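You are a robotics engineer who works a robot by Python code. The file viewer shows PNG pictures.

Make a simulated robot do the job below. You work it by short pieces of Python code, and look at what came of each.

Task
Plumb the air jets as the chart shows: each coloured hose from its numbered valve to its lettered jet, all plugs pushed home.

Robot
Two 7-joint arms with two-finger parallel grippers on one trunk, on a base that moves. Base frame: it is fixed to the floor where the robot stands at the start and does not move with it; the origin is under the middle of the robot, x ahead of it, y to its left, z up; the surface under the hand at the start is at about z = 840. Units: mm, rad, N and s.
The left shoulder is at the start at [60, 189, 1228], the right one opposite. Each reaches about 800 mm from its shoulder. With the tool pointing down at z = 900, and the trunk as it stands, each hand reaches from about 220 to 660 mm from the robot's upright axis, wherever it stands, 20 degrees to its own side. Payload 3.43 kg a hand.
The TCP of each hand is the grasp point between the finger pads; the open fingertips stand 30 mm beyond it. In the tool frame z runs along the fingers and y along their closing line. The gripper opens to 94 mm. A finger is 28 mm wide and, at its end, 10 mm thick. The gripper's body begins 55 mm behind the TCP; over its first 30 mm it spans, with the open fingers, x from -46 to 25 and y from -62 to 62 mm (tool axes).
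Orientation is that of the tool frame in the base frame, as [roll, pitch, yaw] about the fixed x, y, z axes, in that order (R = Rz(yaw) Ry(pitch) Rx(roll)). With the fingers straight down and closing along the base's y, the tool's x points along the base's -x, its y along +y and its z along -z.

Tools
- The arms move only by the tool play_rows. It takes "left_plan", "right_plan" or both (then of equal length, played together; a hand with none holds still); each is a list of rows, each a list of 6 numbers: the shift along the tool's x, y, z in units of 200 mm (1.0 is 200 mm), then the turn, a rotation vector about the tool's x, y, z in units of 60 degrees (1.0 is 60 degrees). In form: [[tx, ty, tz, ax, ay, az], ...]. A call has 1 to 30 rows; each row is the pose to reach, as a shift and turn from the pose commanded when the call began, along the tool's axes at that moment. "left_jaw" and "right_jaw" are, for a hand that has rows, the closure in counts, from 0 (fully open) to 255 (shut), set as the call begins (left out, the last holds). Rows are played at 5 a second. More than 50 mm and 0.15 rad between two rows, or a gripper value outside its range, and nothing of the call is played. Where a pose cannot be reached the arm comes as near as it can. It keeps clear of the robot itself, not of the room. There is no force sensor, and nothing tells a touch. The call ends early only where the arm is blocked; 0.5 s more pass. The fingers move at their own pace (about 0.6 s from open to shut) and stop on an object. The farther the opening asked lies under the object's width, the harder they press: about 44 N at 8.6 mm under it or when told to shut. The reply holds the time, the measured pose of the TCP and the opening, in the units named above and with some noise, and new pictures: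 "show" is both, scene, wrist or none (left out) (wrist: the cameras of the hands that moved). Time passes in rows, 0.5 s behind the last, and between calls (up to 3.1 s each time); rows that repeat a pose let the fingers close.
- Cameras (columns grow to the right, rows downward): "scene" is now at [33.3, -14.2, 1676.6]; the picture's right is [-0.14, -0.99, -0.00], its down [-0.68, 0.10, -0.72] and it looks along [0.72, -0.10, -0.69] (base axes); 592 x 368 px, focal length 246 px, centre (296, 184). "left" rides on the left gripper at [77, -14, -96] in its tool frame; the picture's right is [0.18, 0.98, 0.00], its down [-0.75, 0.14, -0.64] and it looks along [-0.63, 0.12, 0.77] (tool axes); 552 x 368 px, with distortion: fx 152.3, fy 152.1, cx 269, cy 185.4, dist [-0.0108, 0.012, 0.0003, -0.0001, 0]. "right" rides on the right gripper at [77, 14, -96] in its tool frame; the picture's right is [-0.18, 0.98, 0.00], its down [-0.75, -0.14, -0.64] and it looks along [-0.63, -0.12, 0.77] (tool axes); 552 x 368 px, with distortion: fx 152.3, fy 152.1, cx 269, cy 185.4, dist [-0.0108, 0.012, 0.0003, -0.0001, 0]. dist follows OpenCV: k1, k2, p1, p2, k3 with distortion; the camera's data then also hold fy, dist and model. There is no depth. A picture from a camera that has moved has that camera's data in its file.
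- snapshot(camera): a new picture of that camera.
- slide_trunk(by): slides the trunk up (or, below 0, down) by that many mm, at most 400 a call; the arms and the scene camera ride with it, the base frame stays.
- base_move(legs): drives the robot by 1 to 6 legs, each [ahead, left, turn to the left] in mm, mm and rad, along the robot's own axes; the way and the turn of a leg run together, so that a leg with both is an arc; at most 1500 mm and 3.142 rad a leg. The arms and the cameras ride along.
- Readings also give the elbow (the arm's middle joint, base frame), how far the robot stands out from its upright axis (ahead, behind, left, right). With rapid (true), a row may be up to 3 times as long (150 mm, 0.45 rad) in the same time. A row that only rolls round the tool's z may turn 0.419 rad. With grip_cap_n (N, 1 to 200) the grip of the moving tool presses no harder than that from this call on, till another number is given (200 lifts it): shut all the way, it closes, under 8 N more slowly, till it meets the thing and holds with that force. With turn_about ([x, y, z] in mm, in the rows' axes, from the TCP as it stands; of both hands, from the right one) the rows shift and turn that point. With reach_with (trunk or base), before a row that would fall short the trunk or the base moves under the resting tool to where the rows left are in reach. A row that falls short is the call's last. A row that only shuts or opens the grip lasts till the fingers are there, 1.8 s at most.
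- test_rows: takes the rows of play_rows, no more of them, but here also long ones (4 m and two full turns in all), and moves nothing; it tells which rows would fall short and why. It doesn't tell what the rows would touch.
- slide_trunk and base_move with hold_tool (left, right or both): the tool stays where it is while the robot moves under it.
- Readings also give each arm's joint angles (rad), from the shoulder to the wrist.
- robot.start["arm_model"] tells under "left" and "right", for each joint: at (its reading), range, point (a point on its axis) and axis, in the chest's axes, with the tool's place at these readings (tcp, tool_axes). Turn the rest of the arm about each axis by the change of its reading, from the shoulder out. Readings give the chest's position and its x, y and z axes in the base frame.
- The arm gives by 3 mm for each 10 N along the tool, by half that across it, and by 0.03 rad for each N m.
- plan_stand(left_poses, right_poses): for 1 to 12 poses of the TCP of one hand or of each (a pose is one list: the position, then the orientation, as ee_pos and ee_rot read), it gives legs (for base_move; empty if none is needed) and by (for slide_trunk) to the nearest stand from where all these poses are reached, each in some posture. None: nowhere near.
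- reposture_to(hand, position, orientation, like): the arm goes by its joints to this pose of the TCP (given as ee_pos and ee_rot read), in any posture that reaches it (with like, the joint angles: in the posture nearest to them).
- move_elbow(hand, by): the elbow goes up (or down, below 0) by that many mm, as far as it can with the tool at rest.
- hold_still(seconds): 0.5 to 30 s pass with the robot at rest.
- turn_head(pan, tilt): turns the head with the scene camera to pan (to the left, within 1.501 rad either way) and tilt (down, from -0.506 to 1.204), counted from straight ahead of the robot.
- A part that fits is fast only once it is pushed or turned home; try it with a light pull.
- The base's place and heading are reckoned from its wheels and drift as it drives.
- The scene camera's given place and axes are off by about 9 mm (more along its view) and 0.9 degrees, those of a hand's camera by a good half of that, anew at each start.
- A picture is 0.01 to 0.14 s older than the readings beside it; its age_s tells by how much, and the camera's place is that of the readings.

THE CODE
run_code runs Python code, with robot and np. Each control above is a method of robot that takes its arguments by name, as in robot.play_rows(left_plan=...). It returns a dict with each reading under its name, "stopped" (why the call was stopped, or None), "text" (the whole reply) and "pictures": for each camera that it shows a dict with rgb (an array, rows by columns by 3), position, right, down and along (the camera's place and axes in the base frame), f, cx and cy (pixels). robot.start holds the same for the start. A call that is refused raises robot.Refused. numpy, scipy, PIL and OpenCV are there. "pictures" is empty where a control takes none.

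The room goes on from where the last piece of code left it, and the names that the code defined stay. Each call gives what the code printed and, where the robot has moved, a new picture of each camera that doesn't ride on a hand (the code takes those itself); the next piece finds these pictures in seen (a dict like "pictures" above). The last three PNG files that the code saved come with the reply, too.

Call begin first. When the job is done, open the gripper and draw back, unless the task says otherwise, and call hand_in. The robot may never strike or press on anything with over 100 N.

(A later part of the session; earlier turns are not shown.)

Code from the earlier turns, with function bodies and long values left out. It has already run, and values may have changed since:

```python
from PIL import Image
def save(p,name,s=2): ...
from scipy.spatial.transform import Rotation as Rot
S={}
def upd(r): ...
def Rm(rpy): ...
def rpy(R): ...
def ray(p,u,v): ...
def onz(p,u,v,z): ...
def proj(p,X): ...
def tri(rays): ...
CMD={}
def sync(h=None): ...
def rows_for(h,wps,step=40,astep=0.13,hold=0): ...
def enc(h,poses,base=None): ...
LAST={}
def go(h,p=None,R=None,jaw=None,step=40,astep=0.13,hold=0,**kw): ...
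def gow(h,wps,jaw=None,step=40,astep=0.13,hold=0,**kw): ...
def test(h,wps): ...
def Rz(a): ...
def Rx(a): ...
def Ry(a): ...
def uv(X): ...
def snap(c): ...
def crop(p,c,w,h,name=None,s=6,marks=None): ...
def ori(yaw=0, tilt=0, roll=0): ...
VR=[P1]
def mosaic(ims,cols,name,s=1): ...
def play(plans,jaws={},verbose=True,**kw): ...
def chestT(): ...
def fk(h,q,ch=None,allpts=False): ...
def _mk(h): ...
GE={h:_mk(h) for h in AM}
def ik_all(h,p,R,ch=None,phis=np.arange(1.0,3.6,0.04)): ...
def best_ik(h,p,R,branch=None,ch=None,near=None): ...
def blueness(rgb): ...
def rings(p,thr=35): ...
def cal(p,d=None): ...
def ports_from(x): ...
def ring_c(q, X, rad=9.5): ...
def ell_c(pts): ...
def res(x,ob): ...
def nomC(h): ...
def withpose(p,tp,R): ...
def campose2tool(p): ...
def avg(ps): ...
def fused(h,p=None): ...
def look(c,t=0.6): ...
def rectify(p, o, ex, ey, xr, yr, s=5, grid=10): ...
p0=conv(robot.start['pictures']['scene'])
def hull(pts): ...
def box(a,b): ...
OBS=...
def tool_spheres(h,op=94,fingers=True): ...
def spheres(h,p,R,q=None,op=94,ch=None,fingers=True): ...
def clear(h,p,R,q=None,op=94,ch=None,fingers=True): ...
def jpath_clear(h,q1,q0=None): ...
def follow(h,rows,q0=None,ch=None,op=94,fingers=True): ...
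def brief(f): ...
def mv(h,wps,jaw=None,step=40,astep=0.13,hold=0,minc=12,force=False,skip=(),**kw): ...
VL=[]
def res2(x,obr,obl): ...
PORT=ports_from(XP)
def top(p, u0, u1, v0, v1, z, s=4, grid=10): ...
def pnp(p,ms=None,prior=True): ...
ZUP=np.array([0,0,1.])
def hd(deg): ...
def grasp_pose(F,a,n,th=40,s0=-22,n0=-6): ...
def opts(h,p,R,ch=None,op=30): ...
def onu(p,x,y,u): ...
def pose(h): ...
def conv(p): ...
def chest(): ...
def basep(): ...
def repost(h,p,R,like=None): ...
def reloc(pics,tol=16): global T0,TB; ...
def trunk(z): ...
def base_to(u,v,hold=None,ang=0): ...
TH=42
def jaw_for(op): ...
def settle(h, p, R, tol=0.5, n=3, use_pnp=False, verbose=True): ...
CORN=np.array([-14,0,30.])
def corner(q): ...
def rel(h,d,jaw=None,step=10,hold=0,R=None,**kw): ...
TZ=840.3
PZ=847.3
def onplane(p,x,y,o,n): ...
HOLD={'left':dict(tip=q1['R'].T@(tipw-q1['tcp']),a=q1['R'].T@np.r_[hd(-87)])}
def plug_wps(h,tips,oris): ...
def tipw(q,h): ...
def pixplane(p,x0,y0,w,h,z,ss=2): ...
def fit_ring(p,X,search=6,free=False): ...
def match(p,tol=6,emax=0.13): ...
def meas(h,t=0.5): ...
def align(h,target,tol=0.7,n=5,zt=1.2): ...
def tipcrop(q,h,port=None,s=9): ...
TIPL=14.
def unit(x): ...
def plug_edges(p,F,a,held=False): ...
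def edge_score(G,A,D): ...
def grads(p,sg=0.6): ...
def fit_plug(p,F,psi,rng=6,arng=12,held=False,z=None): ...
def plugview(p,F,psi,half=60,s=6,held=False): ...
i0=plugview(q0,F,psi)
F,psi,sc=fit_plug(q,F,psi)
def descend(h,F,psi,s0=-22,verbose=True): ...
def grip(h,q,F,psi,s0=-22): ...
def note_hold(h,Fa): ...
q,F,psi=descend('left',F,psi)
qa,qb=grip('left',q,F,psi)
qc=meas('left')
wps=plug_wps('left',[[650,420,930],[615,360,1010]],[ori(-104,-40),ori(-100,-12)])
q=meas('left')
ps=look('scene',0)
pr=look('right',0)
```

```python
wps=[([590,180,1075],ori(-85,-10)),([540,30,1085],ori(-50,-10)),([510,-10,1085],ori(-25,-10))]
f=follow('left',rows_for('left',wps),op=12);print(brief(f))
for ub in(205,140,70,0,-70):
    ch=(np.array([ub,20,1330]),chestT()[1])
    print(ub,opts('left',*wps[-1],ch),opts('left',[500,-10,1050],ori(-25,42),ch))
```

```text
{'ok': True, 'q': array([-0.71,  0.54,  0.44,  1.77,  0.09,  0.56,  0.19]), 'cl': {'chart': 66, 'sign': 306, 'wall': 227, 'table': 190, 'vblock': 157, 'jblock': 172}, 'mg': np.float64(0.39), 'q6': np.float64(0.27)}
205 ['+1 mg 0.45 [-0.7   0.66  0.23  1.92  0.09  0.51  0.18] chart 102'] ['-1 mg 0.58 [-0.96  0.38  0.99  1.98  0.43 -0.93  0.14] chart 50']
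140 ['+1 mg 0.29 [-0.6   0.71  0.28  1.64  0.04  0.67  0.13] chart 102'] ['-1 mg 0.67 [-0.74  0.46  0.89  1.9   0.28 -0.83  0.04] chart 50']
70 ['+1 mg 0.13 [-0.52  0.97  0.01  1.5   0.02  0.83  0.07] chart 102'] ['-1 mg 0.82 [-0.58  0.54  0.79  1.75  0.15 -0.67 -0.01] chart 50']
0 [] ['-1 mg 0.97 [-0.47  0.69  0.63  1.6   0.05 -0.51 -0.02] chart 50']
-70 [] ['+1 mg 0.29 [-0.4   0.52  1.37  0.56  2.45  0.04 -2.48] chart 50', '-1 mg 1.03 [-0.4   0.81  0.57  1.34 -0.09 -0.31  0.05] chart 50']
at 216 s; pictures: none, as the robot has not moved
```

```python
ok=mv('left',wps,step=25,astep=0.1)
if ok:
    base_to(100,20,hold='left')
    print(pose('left')[0],S['left_joint angles'])
    p_,R_=np.array([505,-20,1050.]),ori(-25,42)
    b=best_ik('left',p_,R_,-1);print(b,jpath_clear('left',b[1]))
    repost('left',p_,R_,b[1])
    ps=look('scene',0);crop(ps,(290,240),240,160,'z.png',5)
```

```text
left pos [ 507.99  -10.76 1085.7 ] err [-2.01 -0.76  0.7 ] rerr [-0.03 -0.15 -0.21] open 11.9 q [-0.705, 0.609, 0.29, 1.89, 0.087, 0.52, 0.185] t 222.0
base None [99.83 15.38  0.04] {}
[ 505.4    -9.28 1083.9 ] [-0.546, 0.815, 0.178, 1.564, 0.028, 0.757, 0.094]
(np.float64(0.7559607242886393), array([-0.64,  0.52,  0.79,  1.81,  0.22, -0.71, -0.01])) {'chart': 59, 'sign': 299, 'wall': 309, 'table': 163, 'vblock': 126, 'jblock': 131}
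Traceback (most recent call last):
  File "code52", line 8, in <module>
    repost('left',p_,R_,b[1])
    ~~~~~~^^^^^^^^^^^^^^^^^^^
  File "code28", line 15, in repost
    r=upd(robot.reposture_to(**a));LAST['r']=r
          ~~~~~~~~~~~~~~~~~~^^^^^
Refused: it found no way there; nothing moved
at 225 s; pictures: scene
```

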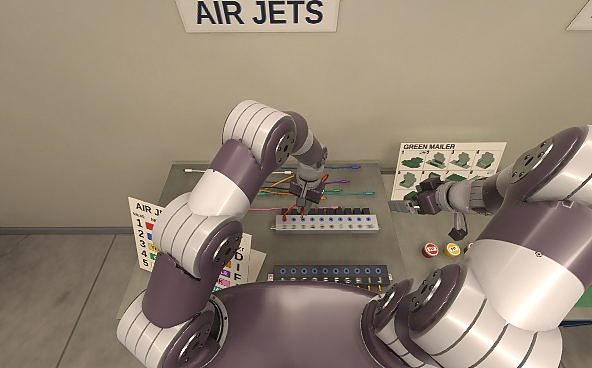

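```python
def azim(h,p):
    c,Rc=chestT();d=np.array(p,float)-(c+Rc@GE[h]['sh']);return np.degrees(np.arctan2(d[1],d[0]))
az=azim('left',CMD['left'][0]);print(az)
p_=CMD['left'][0]+[0,0,-25]
wps=[(CMD['left'][0],ori(az,-8)),(p_,ori(az,42))]
rows=rows_for('left',wps,25,0.14)
print(robot.test_rows(left_plan=enc('left',rows))['text'])
print(brief(follow('left',rows,op=12)))
```

```text
-31.832803029532645
every row is in reach
{'ok': True, 'q': array([-0.55,  0.49,  0.79,  1.86,  0.  , -0.72, -0.  ]), 'cl': {'chart': 47, 'sign': 306, 'wall': 311, 'table': 189, 'vblock': 152, 'jblock': 152}, 'mg': np.float64(0.24), 'q6': np.float64(0.08)}
at 225 s; pictures: scene
```

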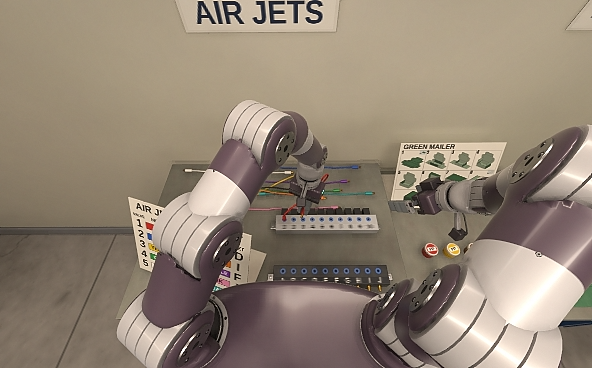

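```python
ok=mv('left',wps,step=25,astep=0.14)
ps=look('scene',0);crop(ps,(290,240),240,160,'z.png',5)
pr=look('right',0);save(pr,'right.png',2)
```

```text
left pos [ 504.85   -9.81 1060.4 ] err [-0.55 -0.53  1.5 ] rerr [0.03 0.18 0.04] open 12.1 q [-0.559, 0.576, 0.628, 1.972, 0.005, -0.77, 0.002] t 226.9
at 227 s; pictures: scene, z.png, right.png
```

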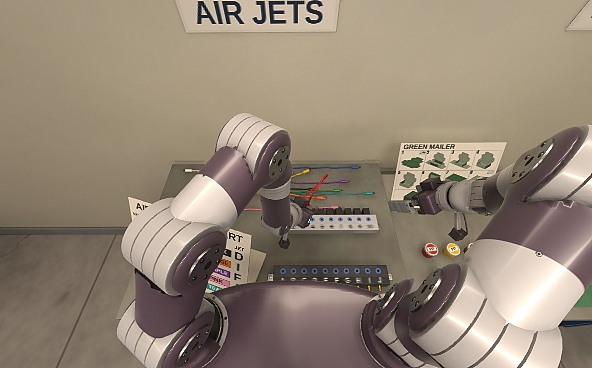

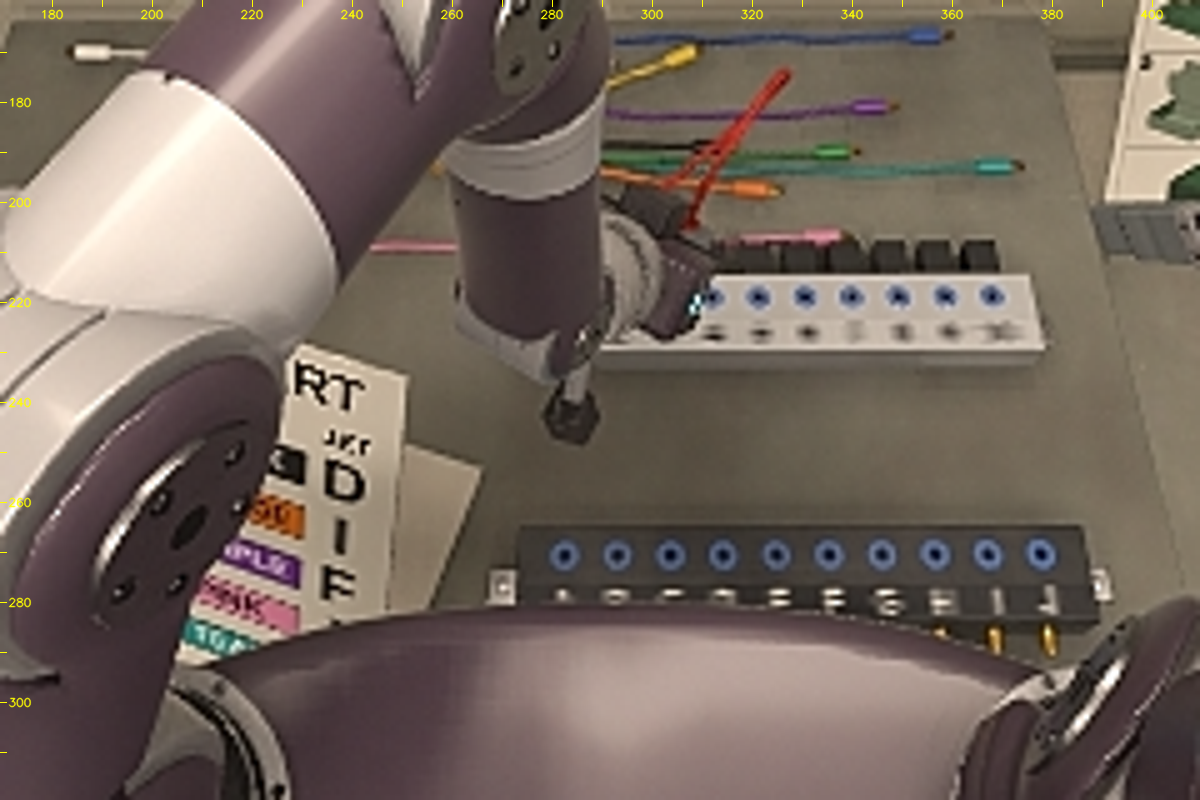

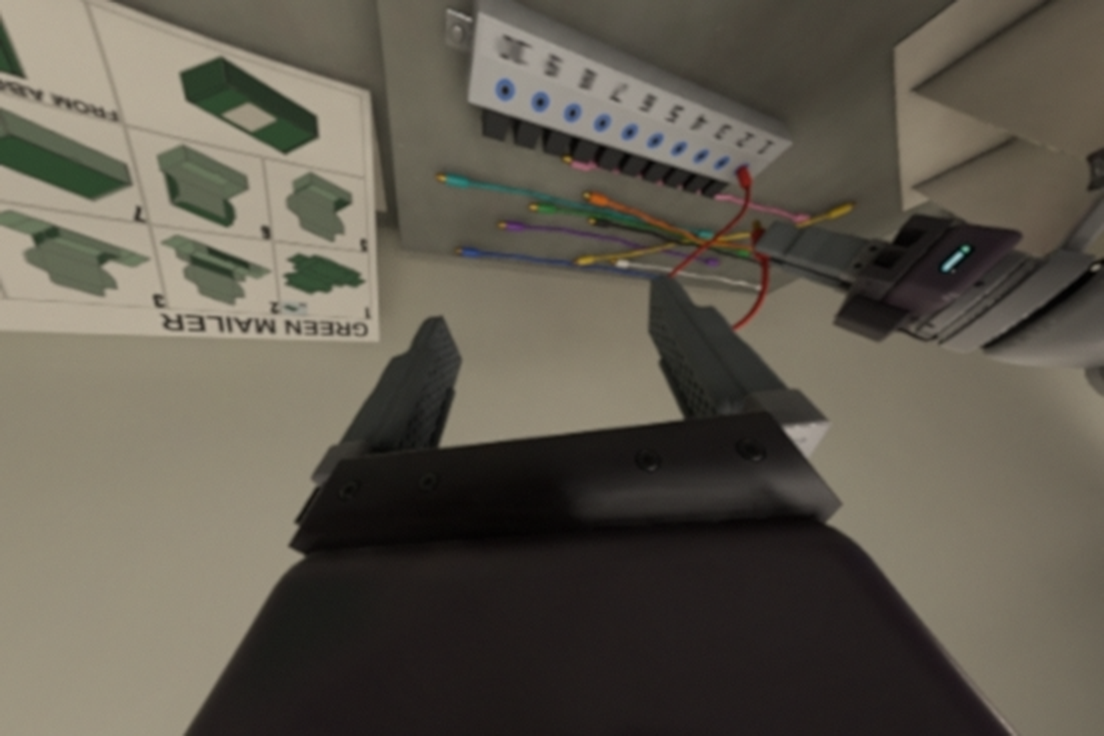

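```python
ok=mv('left',[([510,-15,1040],ori(-10,42))],step=25,astep=0.1)
base_to(-60,20)
q=look('left');reloc([q],12)
def upright(h,lean):
    # orientation that makes the held plug point straight down, camera side toward azimuth `lean`
    R=ori(lean+180,TH);a=R@HOLD[h]['a'];ax=np.cross(a,-ZUP)
    return Rot.from_rotvec(ax).as_matrix()@R
R_=upright('left',180)
ok=mv('left',plug_wps('left',[PORT['C']+[0,0,60],PORT['C']+[0,0,18]],[R_,R_]),step=20,astep=0.1)
q=meas('left');print(tipw(q,'left')-PORT['C'],q['seen'],q['dx'])
save(q,'left.png',2);Image.fromarray(tipcrop(q,'left','C')).save('z.png')
```

```text
left pos [ 508.29  -16.63 1041.2 ] err [-1.71 -1.63  1.2 ] rerr [-0.05  0.13 -0.02] open 12.1 q [-0.742, 0.677, 0.595, 1.88, 0.562, -0.742, 0.012] t 228.1
base None [-62.19  24.21  -0.19] {}
reloc [17] [4.0405, 1.652, 0.003] rms 0.16
left pos [339.43 -11.5  944.6 ] err [ 0.67 -1.2   1.  ] rerr [ 0.07  0.06 -0.33] open 12.1 q [-0.831, 1.005, 0.614, 1.62, 0.756, -0.796, 0.099] t 232.4
[ 0.82  0.73 19.18] ['A', 'B', 'C', 'D', 'E', 'F', 'G', 'H'] [ 0.12  0.6   0.23  0.   -0.    0.  ]
at 233 s; pictures: scene, left.png, z.png
```

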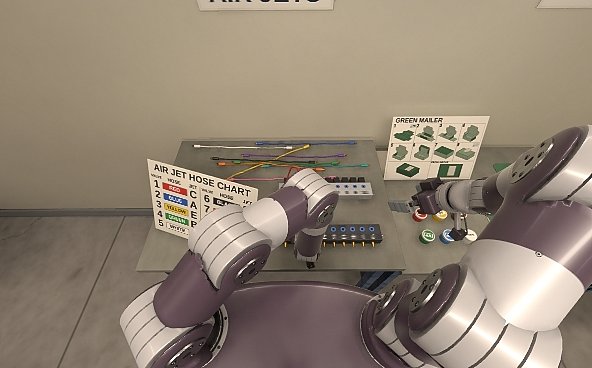

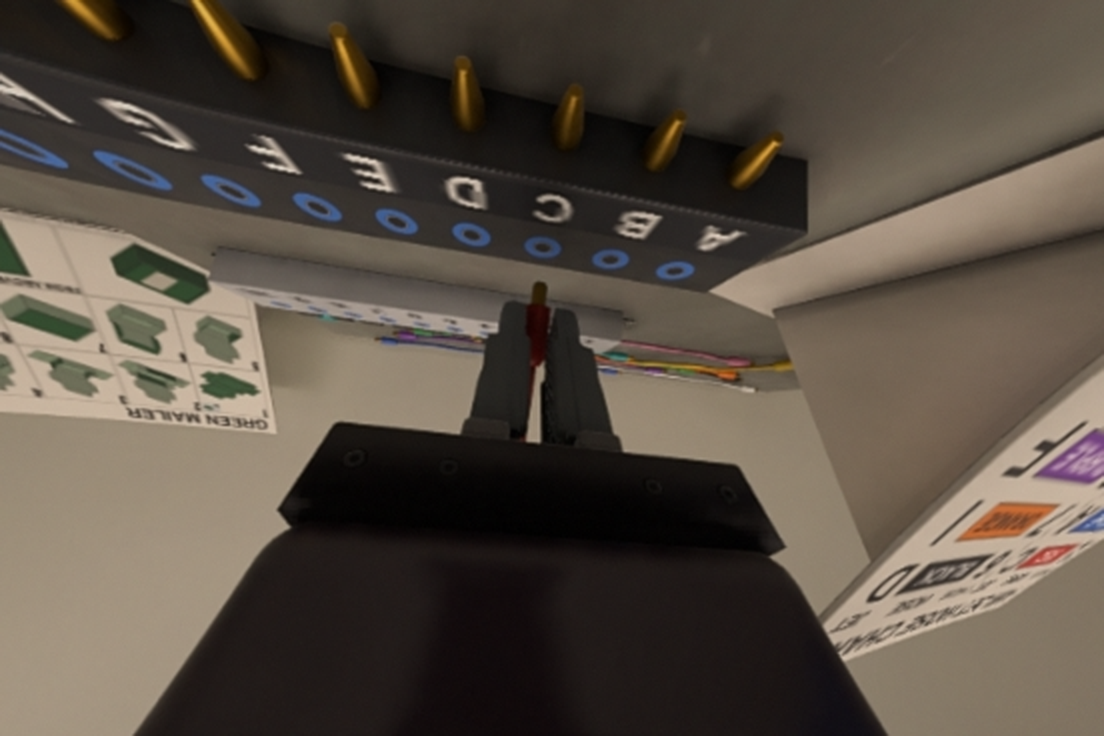

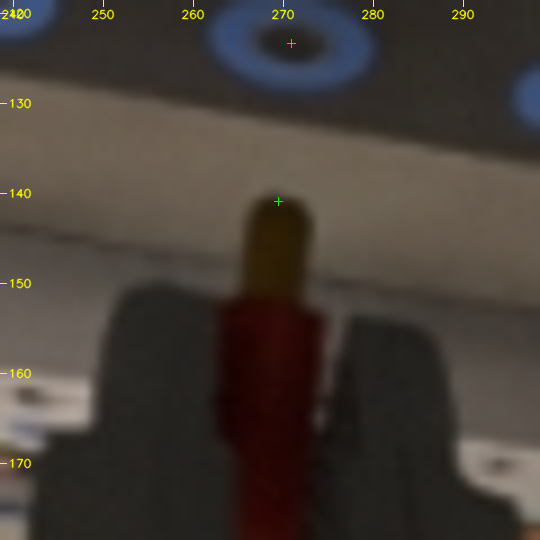

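```python
def insert(h,port,off=(0,0),push=8.0):
    P=PORT[port];q=align(h,P+[off[0],off[1],4],n=4)
    t=tipw(q,h)-P
    if np.linalg.norm(t[:2]-off)>1.6 or q['n']==0: print('not aligned');return False,q
    z0=CMD[h][0][2]-t[2];ims=[crop(q,(269,155),40,56,s=7,marks=[proj(q,P)[0]])];ok=False;last=t[2];xy0=t[:2].copy()
    for c in(-2,-6,-11,-16,-19.5,-22.5,-25):
        rel(h,[0,0,c-(CMD[h][0][2]-z0)],step=2)
        q=meas(h);t=tipw(q,h)-P
        print('  cmd',c,'tip',t,q['n'],np.degrees(Rot.from_matrix(q['R']@CMD[h][1].T).as_rotvec()))
        if c in(-6,-11,-19.5): ims.append(crop(q,(269,155),40,56,s=7,marks=[proj(q,P)[0]]))
        lag=t[2]-c
        if t[2]>-4.5 and lag>3.0:
            print('  did not enter');rel(h,[0,0,5-c],step=3);break
        if lag>push-1:
            ok=t[2]<-13.3;print('  stop at',round(t[2],1),'lag',round(lag,1))
            ims.append(crop(q,(269,155),40,56,s=7,marks=[proj(q,P)[0]]))
            rel(h,[0,0,lag-1.5],step=3);break
        if c==-6: rel(h,np.r_[0.7*(t[:2]-xy0),0])
    LAST['ims']=ims;mosaic(ims,len(ims),'m.png')
    return ok,q
def release(h,port,lean,op=24,back=40):
    rel(h,[0,0,0],jaw=jaw_for(op),hold=3);qa=meas(h)
    rel(h,hd(lean)*back+[0,0,8],step=10);qb=meas(h)
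    ims=LAST['ims']+[crop(x,proj(x,PORT[port])[0]+[0,8],40,56,s=7,marks=[proj(x,PORT[port])[0]]) for x in(qa,qb)]
    mosaic(ims,len(ims),'m.png');return qb
ok,q=insert('left','C')
if ok: q=release('left','C',180)
```

```text
err [ -0.87  -0.75 -15.23] ['A', 'B', 'C', 'D', 'E', 'F', 'G', 'H'] 0.03
  err [-0.45 -0.02 -1.56] ['A', 'B', 'C', 'D', 'E', 'F', 'G', 'H'] 0.03
  err [ 0.67 -0.25  0.67] ['A', 'B', 'D', 'E', 'F', 'G', 'H'] 0.03
  err [0.86 0.67 0.55] ['A', 'B', 'D', 'E', 'F', 'G', 'H'] 0.04
  err [-0.14  0.61  0.46] ['A', 'B', 'D', 'E', 'F', 'G', 'H'] 0.03
  cmd -2 tip [ 0.61 -0.15 -1.86] 7 [ 0.09  0.1  -0.26]
  cmd -6 tip [ 1.4  -0.36 -4.69] 7 [ 0.12 -0.09 -0.21]
  cmd -11 tip [ 1.36 -0.39 -8.84] 7 [ 0.28 -0.45 -0.02]
  cmd -16 tip [  1.3   -0.52 -12.33] 7 [-0.01 -0.69  0.25]
  cmd -19.5 tip [  1.29  -0.53 -14.1 ] 7 [-0.07 -0.89  0.07]
  cmd -22.5 tip [  1.33  -0.58 -14.17] 7 [-0.18 -1.54  0.09]
  stop at -14.2 lag 8.3
at 250 s; pictures: scene, m.png
```

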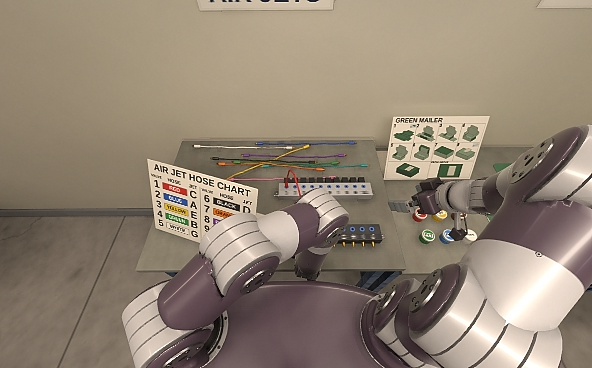

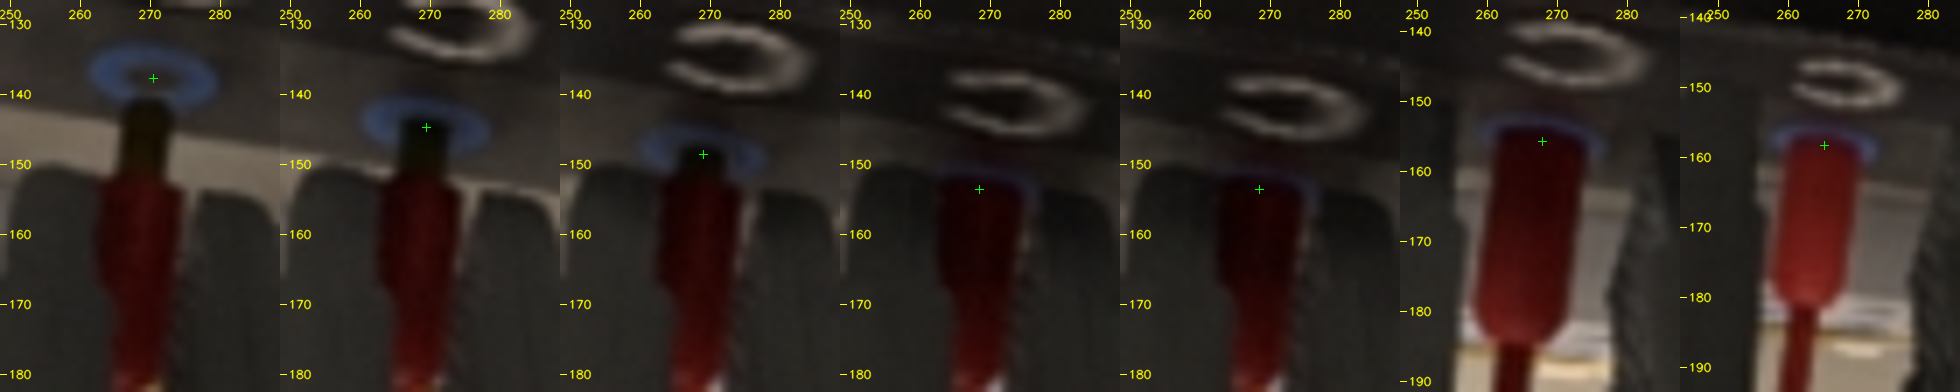

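```python
mv('left',[(CMD['left'][0]+[-20,0,40],None),([330,-40,1080],ori(-10,42))])
q=meas('left');save(q,'left.png',2)
ps=look('scene',0);save(ps,'scene.png',3)
Image.fromarray(top(HOLD['left']['pic'],760,940,250,640,TZ,3,20)).save('z.png')
```

```text
left pos [ 329.24  -40.87 1080.8 ] err [-0.76 -0.87  0.8 ] rerr [0.1  0.16 0.1 ] open 23.9 q [-0.869, 0.565, 0.545, 1.951, 0.763, -0.67, -0.084] t 251.7
at 252 s; pictures: scene, left.png, scene.png, z.png
```

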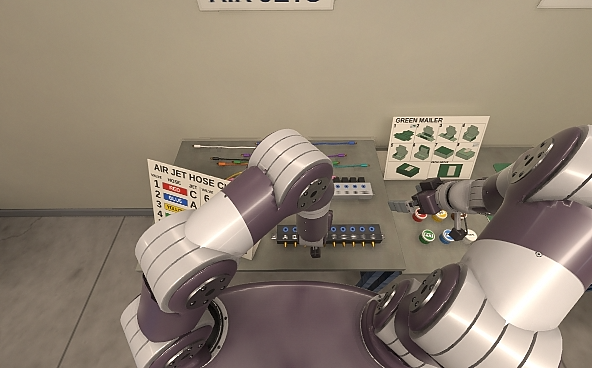

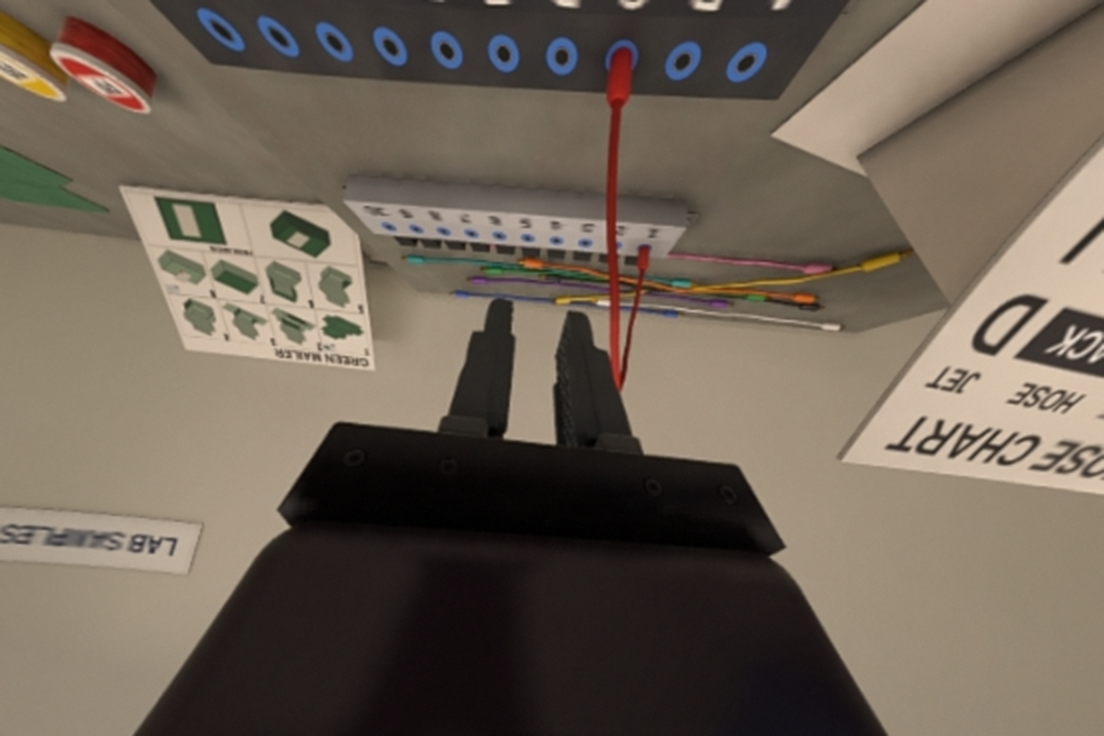

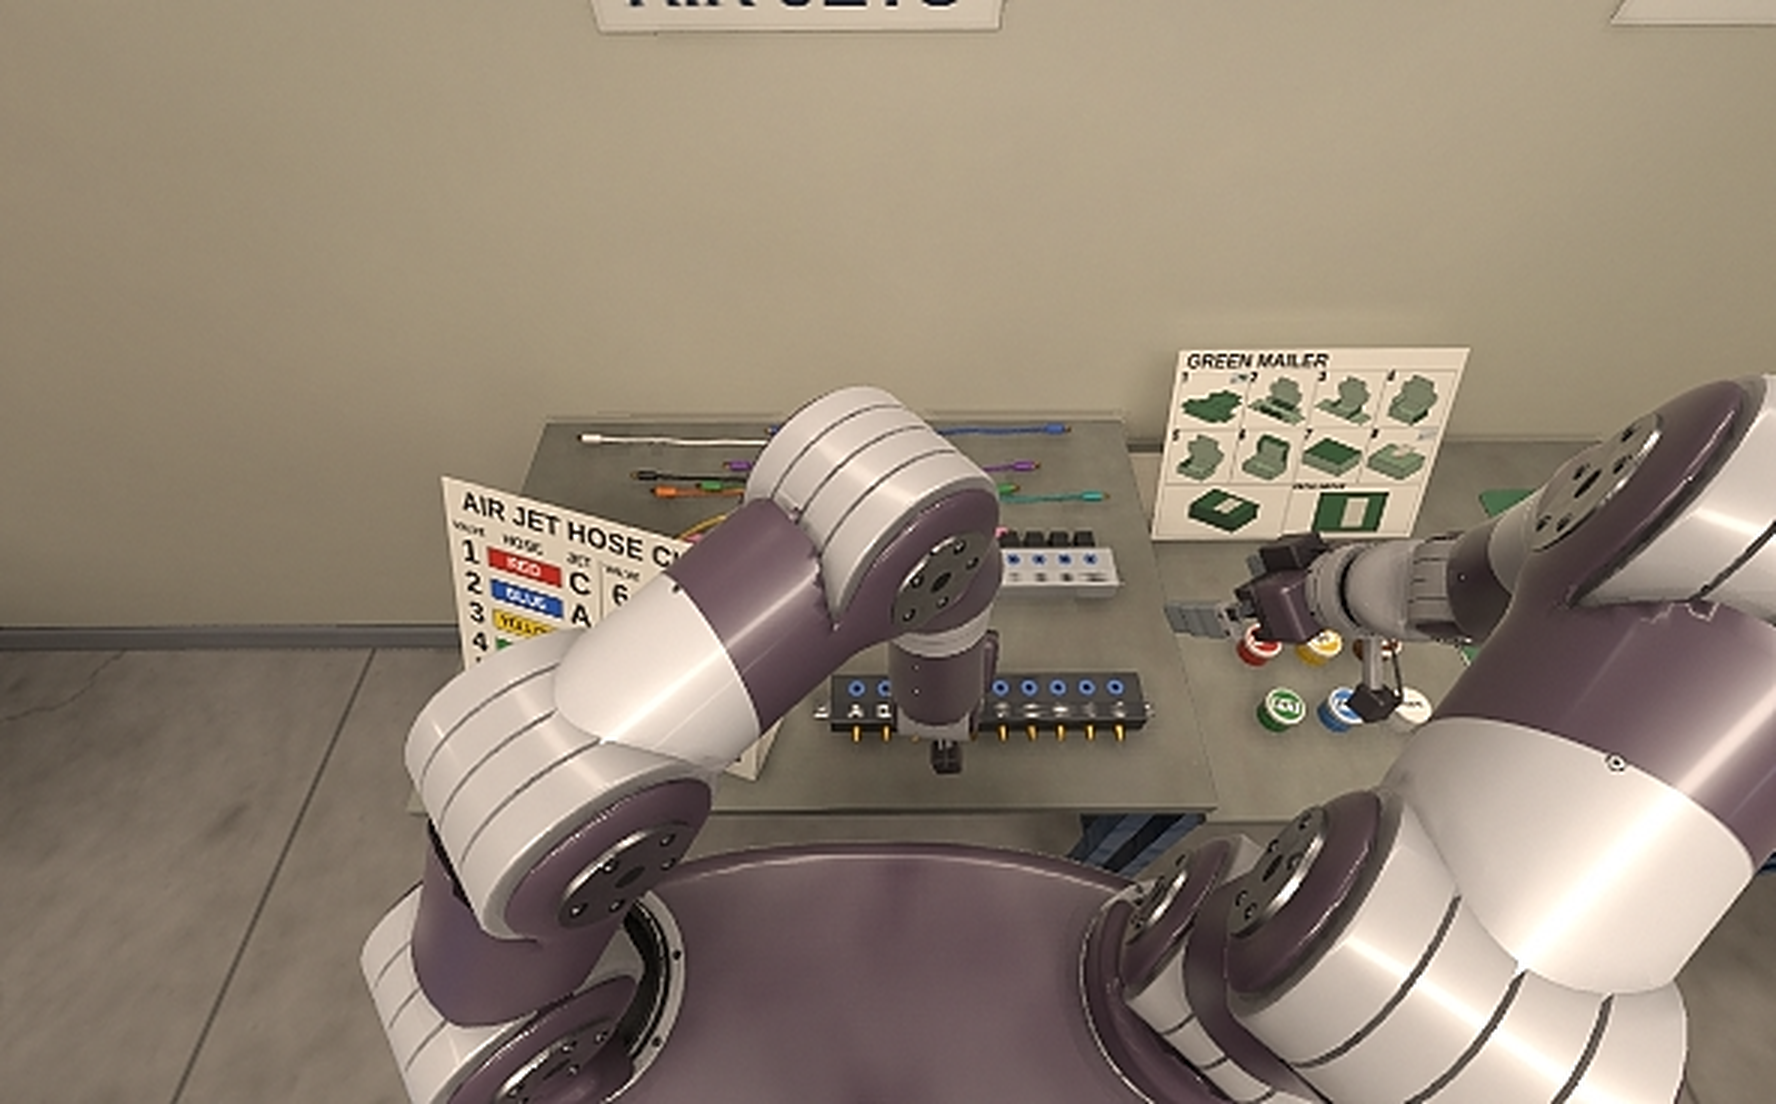

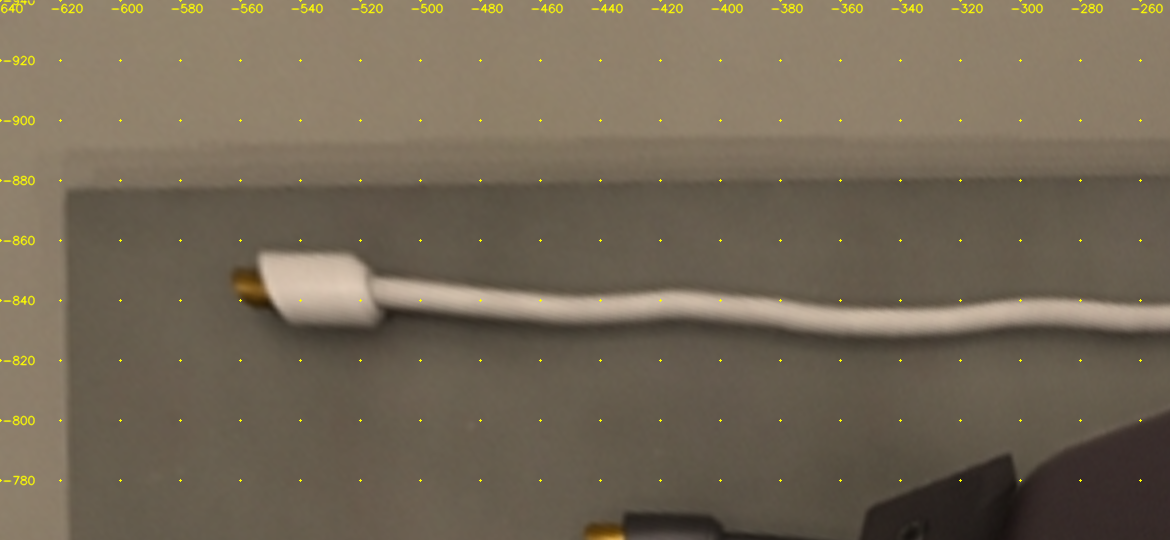

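```python
print('wall foot',onz(ps,300/3,648/3,0),onz(ps,20/3,649/3,0))
print('chart tr',tri([ray(q,838/2,458/2),ray(p0,822/3,706/3)]))
print('sign tl',tri([ray(q,374/2,370/2),ray(ps,1180/3,350/3),ray(pr,380/2,341/2)]))
print('sign bl',tri([ray(q,327/2,205/2),ray(ps,1151/3,539/3),ray(pr,371/2,91/2)]))
print('AIR JETS bl',tri([ray(p0,769/3,149/3),ray(ps,599/3,31/3)]),tri([ray(p0,1173/3,177/3),ray(ps,1000/3,29/3)]))
print('blue R',onz(cal(VL[7]),607-552,926-736,PZ),onz(cal(VL[1]),646-552,233,PZ))
Image.fromarray(top(cal(VR[0]),600,900,-350,250,PZ,2.5,20)).save('z.png')
```

```text
wall foot [ 906.82 1598.18    0.  ] [ 907.38 2348.65    0.  ]
chart tr (array([ 402.99,  147.78, 1106.44]), [2.311910155136375, 2.311910155136237])
sign tl (array([ 825.02, -404.8 , 1046.82]), [1.500973355670969, 5.97746403675985, 6.847808417036893])
sign bl (array([ 635.43, -399.07,  822.8 ]), [18.340963645287598, 15.562052535322525, 3.5320606390262514])
AIR JETS bl (array([ 913.22,  340.88, 1427.04]), [0.2399053854421526, 0.23990538544205928]) (array([ 930.3 , -108.24, 1421.96]), [0.3031973600819497, 0.3031973600818221])
blue R [ 855.62 -282.55  847.3 ] [ 859.98 -289.13  847.3 ]
at 252 s; pictures: z.png
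```

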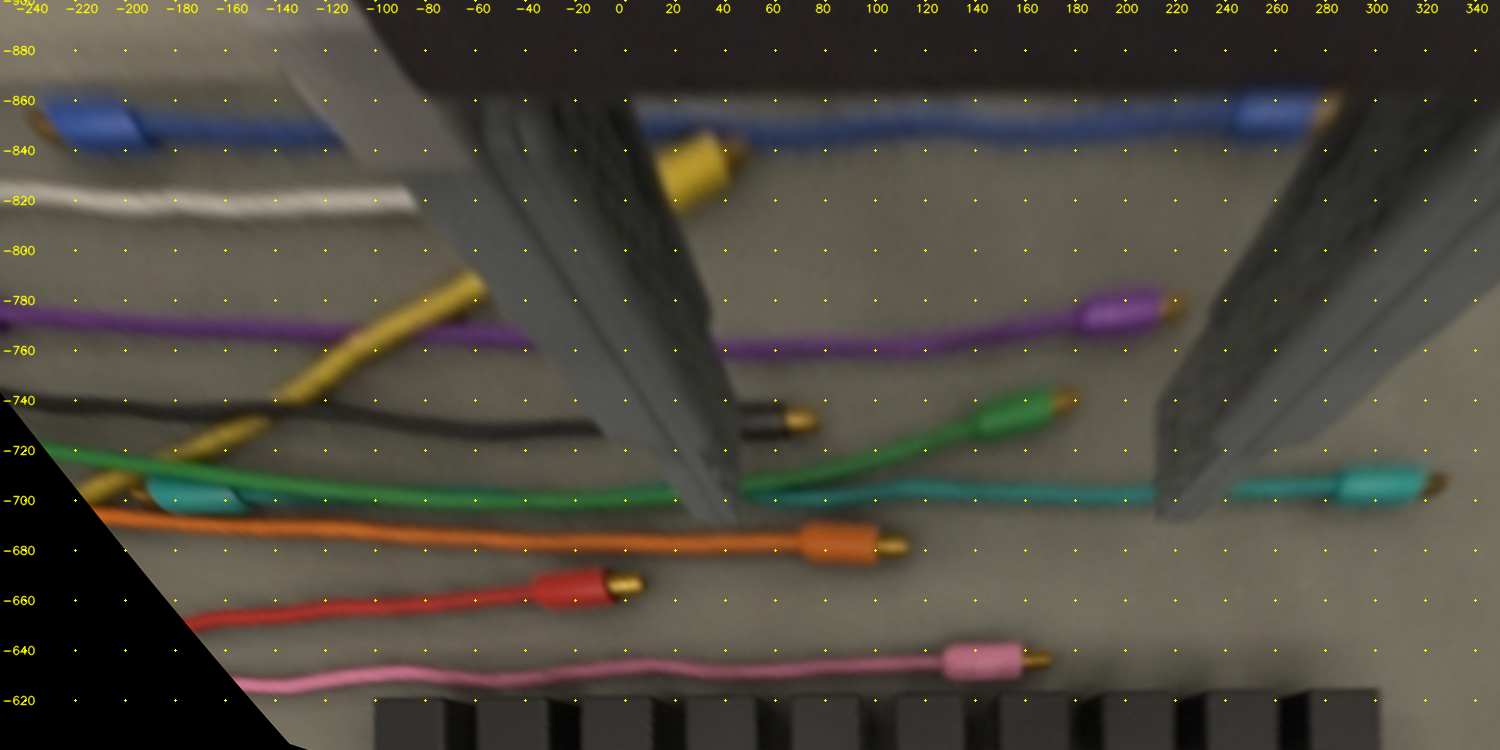

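```python
OBS['wall']=box([912,-2000,0],[1200,2000,3000]);OBS['table']=box([205,-1600,700],[880,618,TZ])
OBS['sign']=hull([[u,v,z] for v in(-398,-900) for u,z in((625,800),(815,1060),(835,1060),(900,800))])
OBS['chart']=hull([[261,190,840],[395,602,840],[447,129,840],[581,541,840],[408,144,1110],[540,556,1110],[398,147,1110],[530,559,1110]])
DONE={'1':'C'}
def arch_obs():
    for k,j in DONE.items():
        a,b=PORT[k],PORT[j];pts=[]
        for t,z in((0,0),(0,100),(.12,160),(.35,200),(.65,200),(.88,160),(1,100),(1,0)):
            for d in(-7,7):
                for e in(-7,7): pts.append(a+(b-a)*t+[e,d,z])
        OBS['a'+k]=hull(pts)
arch_obs()
def parkpose(h):
    b=basep();s=1 if h=='left' else -1
    return np.array([b[0]+390,b[1]+s*330,chest()[2]-110]),ori(s*20,0)
def cross(h,p,tilt):
    # change the wrist branch by pitching within the arm's plane at TCP p
    az=azim(h,p);q6=S[h+'_joint angles'][5]
    return [(p,ori(az,42 if q6<0 else -5)),(p,ori(az,tilt))]
def park(h,via=()):
    p,R=parkpose(h);w=list(via)
    if S[h+'_joint angles'][5]<0:
        pm=p+[40,0,-30];az=azim(h,pm);w+=[(pm,ori(az,60)),(pm,ori(az,0))]
    return mv(h,w+[(p,R)],astep=0.14)
print(opts('left',*parkpose('left')),opts('right',*parkpose('right')))
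park('right')
park('left',[([350,0,1190],ori(-25,55))])
```

```text
['+1 mg 0.26 [ 0.41  0.46 -0.1   2.08  0.    0.7  -0.06] chart 161'] ['+1 mg 0.26 [ 0.4   0.48 -0.13  2.09 -0.    0.7  -0.05] a1 310']
right pos [ 331.7  -307.75 1215.9 ] err [ 0.13 -2.08 -1.1 ] rerr [ 0.21 -0.2  -0.16] open 93.5 q [0.405, 0.106, 0.66, 1.634, 0.005, 0.74, -0.061] t 256.1
left pos [ 330.9   353.68 1240.4 ] err [-0.58 -0.61  1.4 ] rerr [ 0.14 -0.13 -0.11] open 23.9 q [0.41, 0.253, 0.272, 1.876, -0.002, 0.737, -0.059] t 261.5
at 261 s; pictures: scene
```

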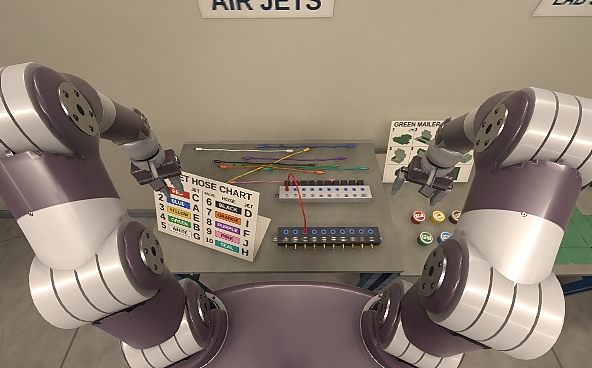

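```python
def CH(u,v,z,a=0): return (np.array([u+2,v,z],float),Rz(a))
for st in((235,20,1310,0),(235,-30,1310,0),(215,0,1330,20),(215,-20,1330,25)):
    print(st)
    for ps_ in(-88,-75,-60):
        print('  R',ps_,opts('right',*grasp_pose([854,-275,PZ],hd(ps_),ZUP,TH),CH(*st))[:1])
    for lean in(-100,-120): print('  v2',lean,opts('right',*grasp_pose(PORT['2'],-ZUP,hd(lean),TH),CH(*st)))
for st in((235,20,1310,0),(235,-30,1310,0),(235,-30,1330,-20)):
    for ps_ in(90,75,60):
        print(st,'  L',ps_,opts('left',*grasp_pose([850,228,PZ],hd(ps_),ZUP,TH),CH(*st))[:1])
```

```text
(235, 20, 1310, 0)
  R -88 []
  R -75 []
  R -60 ['+1 mg 0.20 [-0.12  1.69  0.06  0.89 -1.48  0.76 -0.7 ] table 38']
  v2 -100 ['+1 mg 0.14 [-0.15  0.88  0.97  1.51  2.1   0.82  2.86] a1 24', '-1 mg 0.86 [-0.15  1.03  0.7   1.71 -0.98 -0.87 -0.37] a1 24']
  v2 -120 ['+1 mg 0.05 [-0.29  0.62  1.42  1.31  2.52  0.9   2.95] a1 1', '-1 mg 0.75 [-0.29  0.95  0.91  1.7  -0.55 -1.07 -0.32] a1 1']
(235, -30, 1310, 0)
  R -88 []
  R -75 []
  R -60 ['+1 mg 0.15 [-0.22  1.75 -0.02  0.87 -1.36  0.81 -0.74] table 38']
  v2 -100 ['+1 mg 0.10 [-0.35  0.95  0.82  1.58  2.27  0.86  2.89] a1 24', '-1 mg 0.88 [-0.35  1.03  0.68  1.68 -0.85 -0.89 -0.29] a1 24']
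  v2 -120 ['-1 mg 0.84 [-0.52  1.    0.79  1.73 -0.4  -1.07 -0.21] a1 1']
(215, 0, 1330, 20)
  R -88 []
  R -75 ['+1 mg 0.05 [ 0.22  1.79  0.09  0.68 -1.2   0.91 -0.76] wall 16']
  R -60 ['+1 mg 0.21 [ 0.25  1.49  0.55  0.68 -1.58  0.75 -0.58] table 38']
  v2 -100 ['+1 mg 0.14 [0.22 0.73 1.39 1.24 2.08 0.82 2.85] a1 24', '-1 mg 0.81 [ 0.22  1.05  0.85  1.66 -0.92 -0.93 -0.51] a1 24']
  v2 -120 ['-1 mg 0.32 [ 0.05  0.81  1.34  1.42 -0.55 -1.07 -0.32] a1 1']
(215, -20, 1330, 25)
  R -88 []
  R -75 ['+1 mg 0.06 [ 0.28  1.75  0.07  0.81 -1.24  0.9  -0.66] wall 16']
  R -60 ['+1 mg 0.20 [ 0.31  1.41  0.73  0.58 -1.55  0.76 -0.58] table 38']
  v2 -100 ['+1 mg 0.13 [0.25 0.68 1.49 1.19 2.13 0.83 2.86] a1 24', '-1 mg 0.68 [ 0.25  0.98  0.98  1.59 -0.88 -0.95 -0.49] a1 24']
  v2 -120 ['-1 mg 0.24 [ 0.05  0.76  1.42  1.38 -0.48 -1.09 -0.29] a1 1']
(235, 20, 1310, 0)   L 90 []
(235, 20, 1310, 0)   L 75 []
(235, 20, 1310, 0)   L 60 ['+1 mg 0.09 [-0.3   1.77 -0.02  0.8  -1.26  0.87 -0.78] table 38']
(235, -30, 1310, 0)   L 90 []
(235, -30, 1310, 0)   L 75 []
(235, -30, 1310, 0)   L 60 ['+1 mg 0.16 [-0.2   1.75 -0.07  0.95 -1.41  0.8  -0.69] table 38']
(235, -30, 1330, -20)   L 90 []
(235, -30, 1330, -20)   L 75 ['+1 mg 0.07 [ 0.17  1.68  0.18  0.82 -1.25  0.89 -0.61] wall 20']
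(235, -30, 1330, -20)   L 60 ['+1 mg 0.19 [ 0.19  1.38  0.76  0.62 -1.57  0.77 -0.52] table 38']
at 261 s; pictures: none, as the robot has not moved
```

```python
base_to(232,20);trunk(1315)
mv('right',[([660,-230,1080],ori(60,0))])
q=look('right');reloc([q],12);print(basep())
gp,gR=grasp_pose([854,-275,PZ],hd(-60),ZUP,TH)
ok=mv('right',[([740,-220,1020],ori(115,-15)),(gp+[0,0,35],gR)],jaw=jaw_for(42))
q=meas('right');F,psi,sc=fit_plug(q,[854,-275],-88);print(F,psi,sc,q['n'],corner(q),chest())
Image.fromarray(plugview(q,F,psi)).save('z.png');save(q,'right.png',2)
```

```text
base None [248.43  23.86  -0.07] {}
trunk None [ 247.89   20.23 1313.2 ]
right pos [ 662.74 -230.27 1082.  ] err [ 2.74 -0.27  2.  ] rerr [-0.12  0.03 -0.16] open 93.5 q [0.171, 0.305, 0.771, 1.581, -0.002, 0.483, -1.218] t 268.7
reloc [7] [-5.8451, -0.9809, 0.0023] rms 0.15
[242.31  22.4    0.06]
right pos [ 835.32 -243.52  907.  ] err [-1.22  1.24  0.22] rerr [ 0.34  0.31 -0.1 ] open 42.3 q [-0.126, 1.323, 0.728, 0.482, -1.358, 0.77, -0.857] t 272.3
[ 852.02 -271.1   847.3 ] -89.44235787296697 1.4876304216302905 0 [ 841.98 -255.1   878.35] [ 242.26   20.02 1314.  ]
at 273 s; pictures: scene, z.png, right.png
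```

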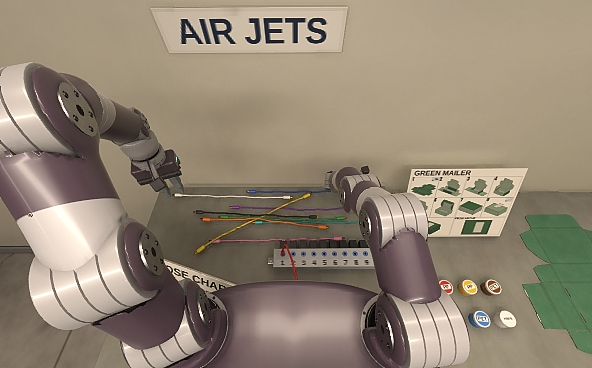

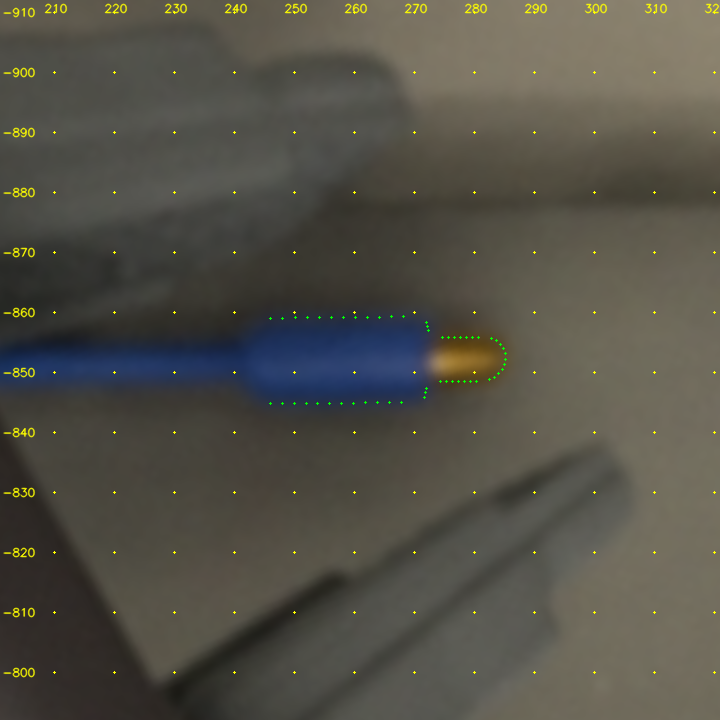

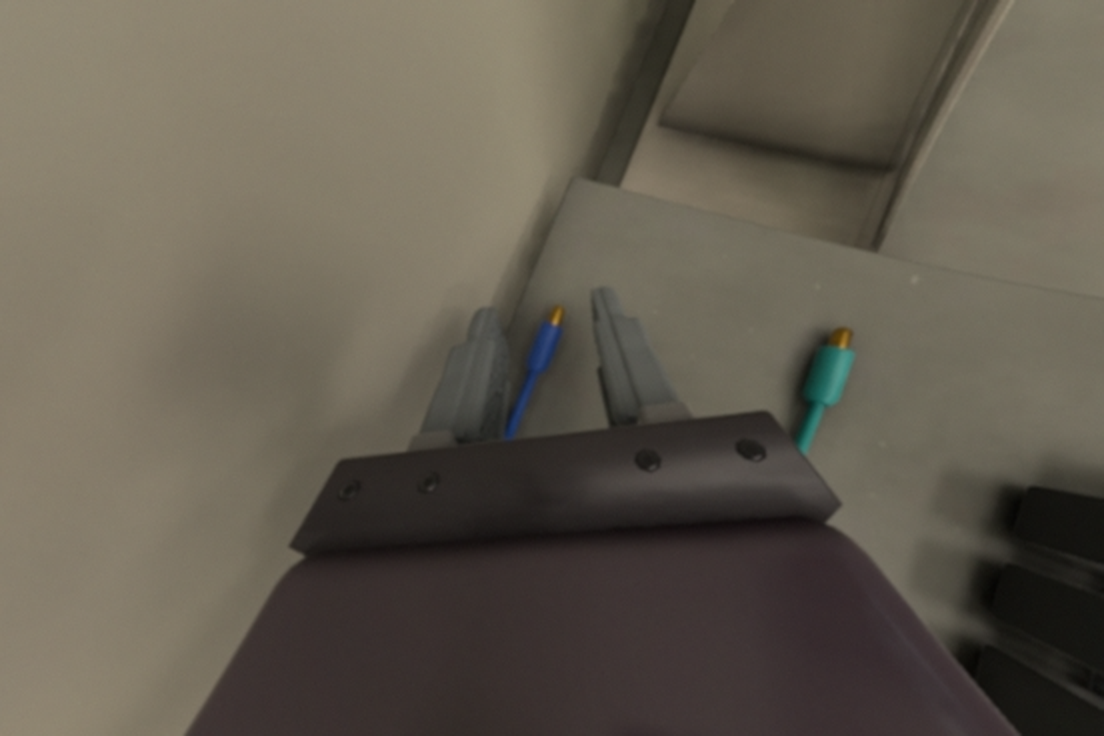

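```python
def corner_to(h,X,q=None,step=10):
    q=q or meas(h,0);return rel(h,np.array(X,float)-corner(q),step=step)
def turn_to(h,X,psi,q=None,step=10,th=None):
    # finger corner to X with heading psi
    q=q or meas(h,0);_,R=grasp_pose([0,0,0],hd(psi),ZUP,th or TH);dR=R@q['R'].T
    p=np.array(X,float)-R@CORN
    return play({h:rows_for(h,[(CMD[h][0]+p-q['tcp'],dR@CMD[h][1])],step,0.06)},verbose=False)
X=F-hd(psi)*19
corner_to('right',[X[0],X[1],860],q);q=meas('right');corner_to('right',[X[0],X[1],TZ+1.2],q,5);q=meas('right');print(corner(q))
rel('right',[0,0,0],jaw=255,hold=5);qa=meas('right');print(S['right_opening'])
turn_to('right',[815,-262,TZ+1.5],-72,qa);qb=meas('right');print(corner(qb),S['right_joint angles'])
rel('right',[0,0,0],jaw=jaw_for(30),hold=4);qc=meas('right')
F,psi,sc=fit_plug(qc,corner(qc)+hd(-72)*19,-76,6,12);print(F,psi,sc)
mosaic([crop(x,(275,170),70,80,s=7) for x in(q,qa,qb)]+[plugview(qc,F,psi,45)],4,'m.png')
```

```text
[ 853.03 -252.31  841.11]
12.5
[ 814.68 -261.68  841.09] [-0.14, 1.555, 0.543, 0.41, -1.192, 0.902, -0.833]
[ 814.5  -286.61  847.3 ] -88.93263485134383 1.4184281000739112
at 282 s; pictures: scene
```

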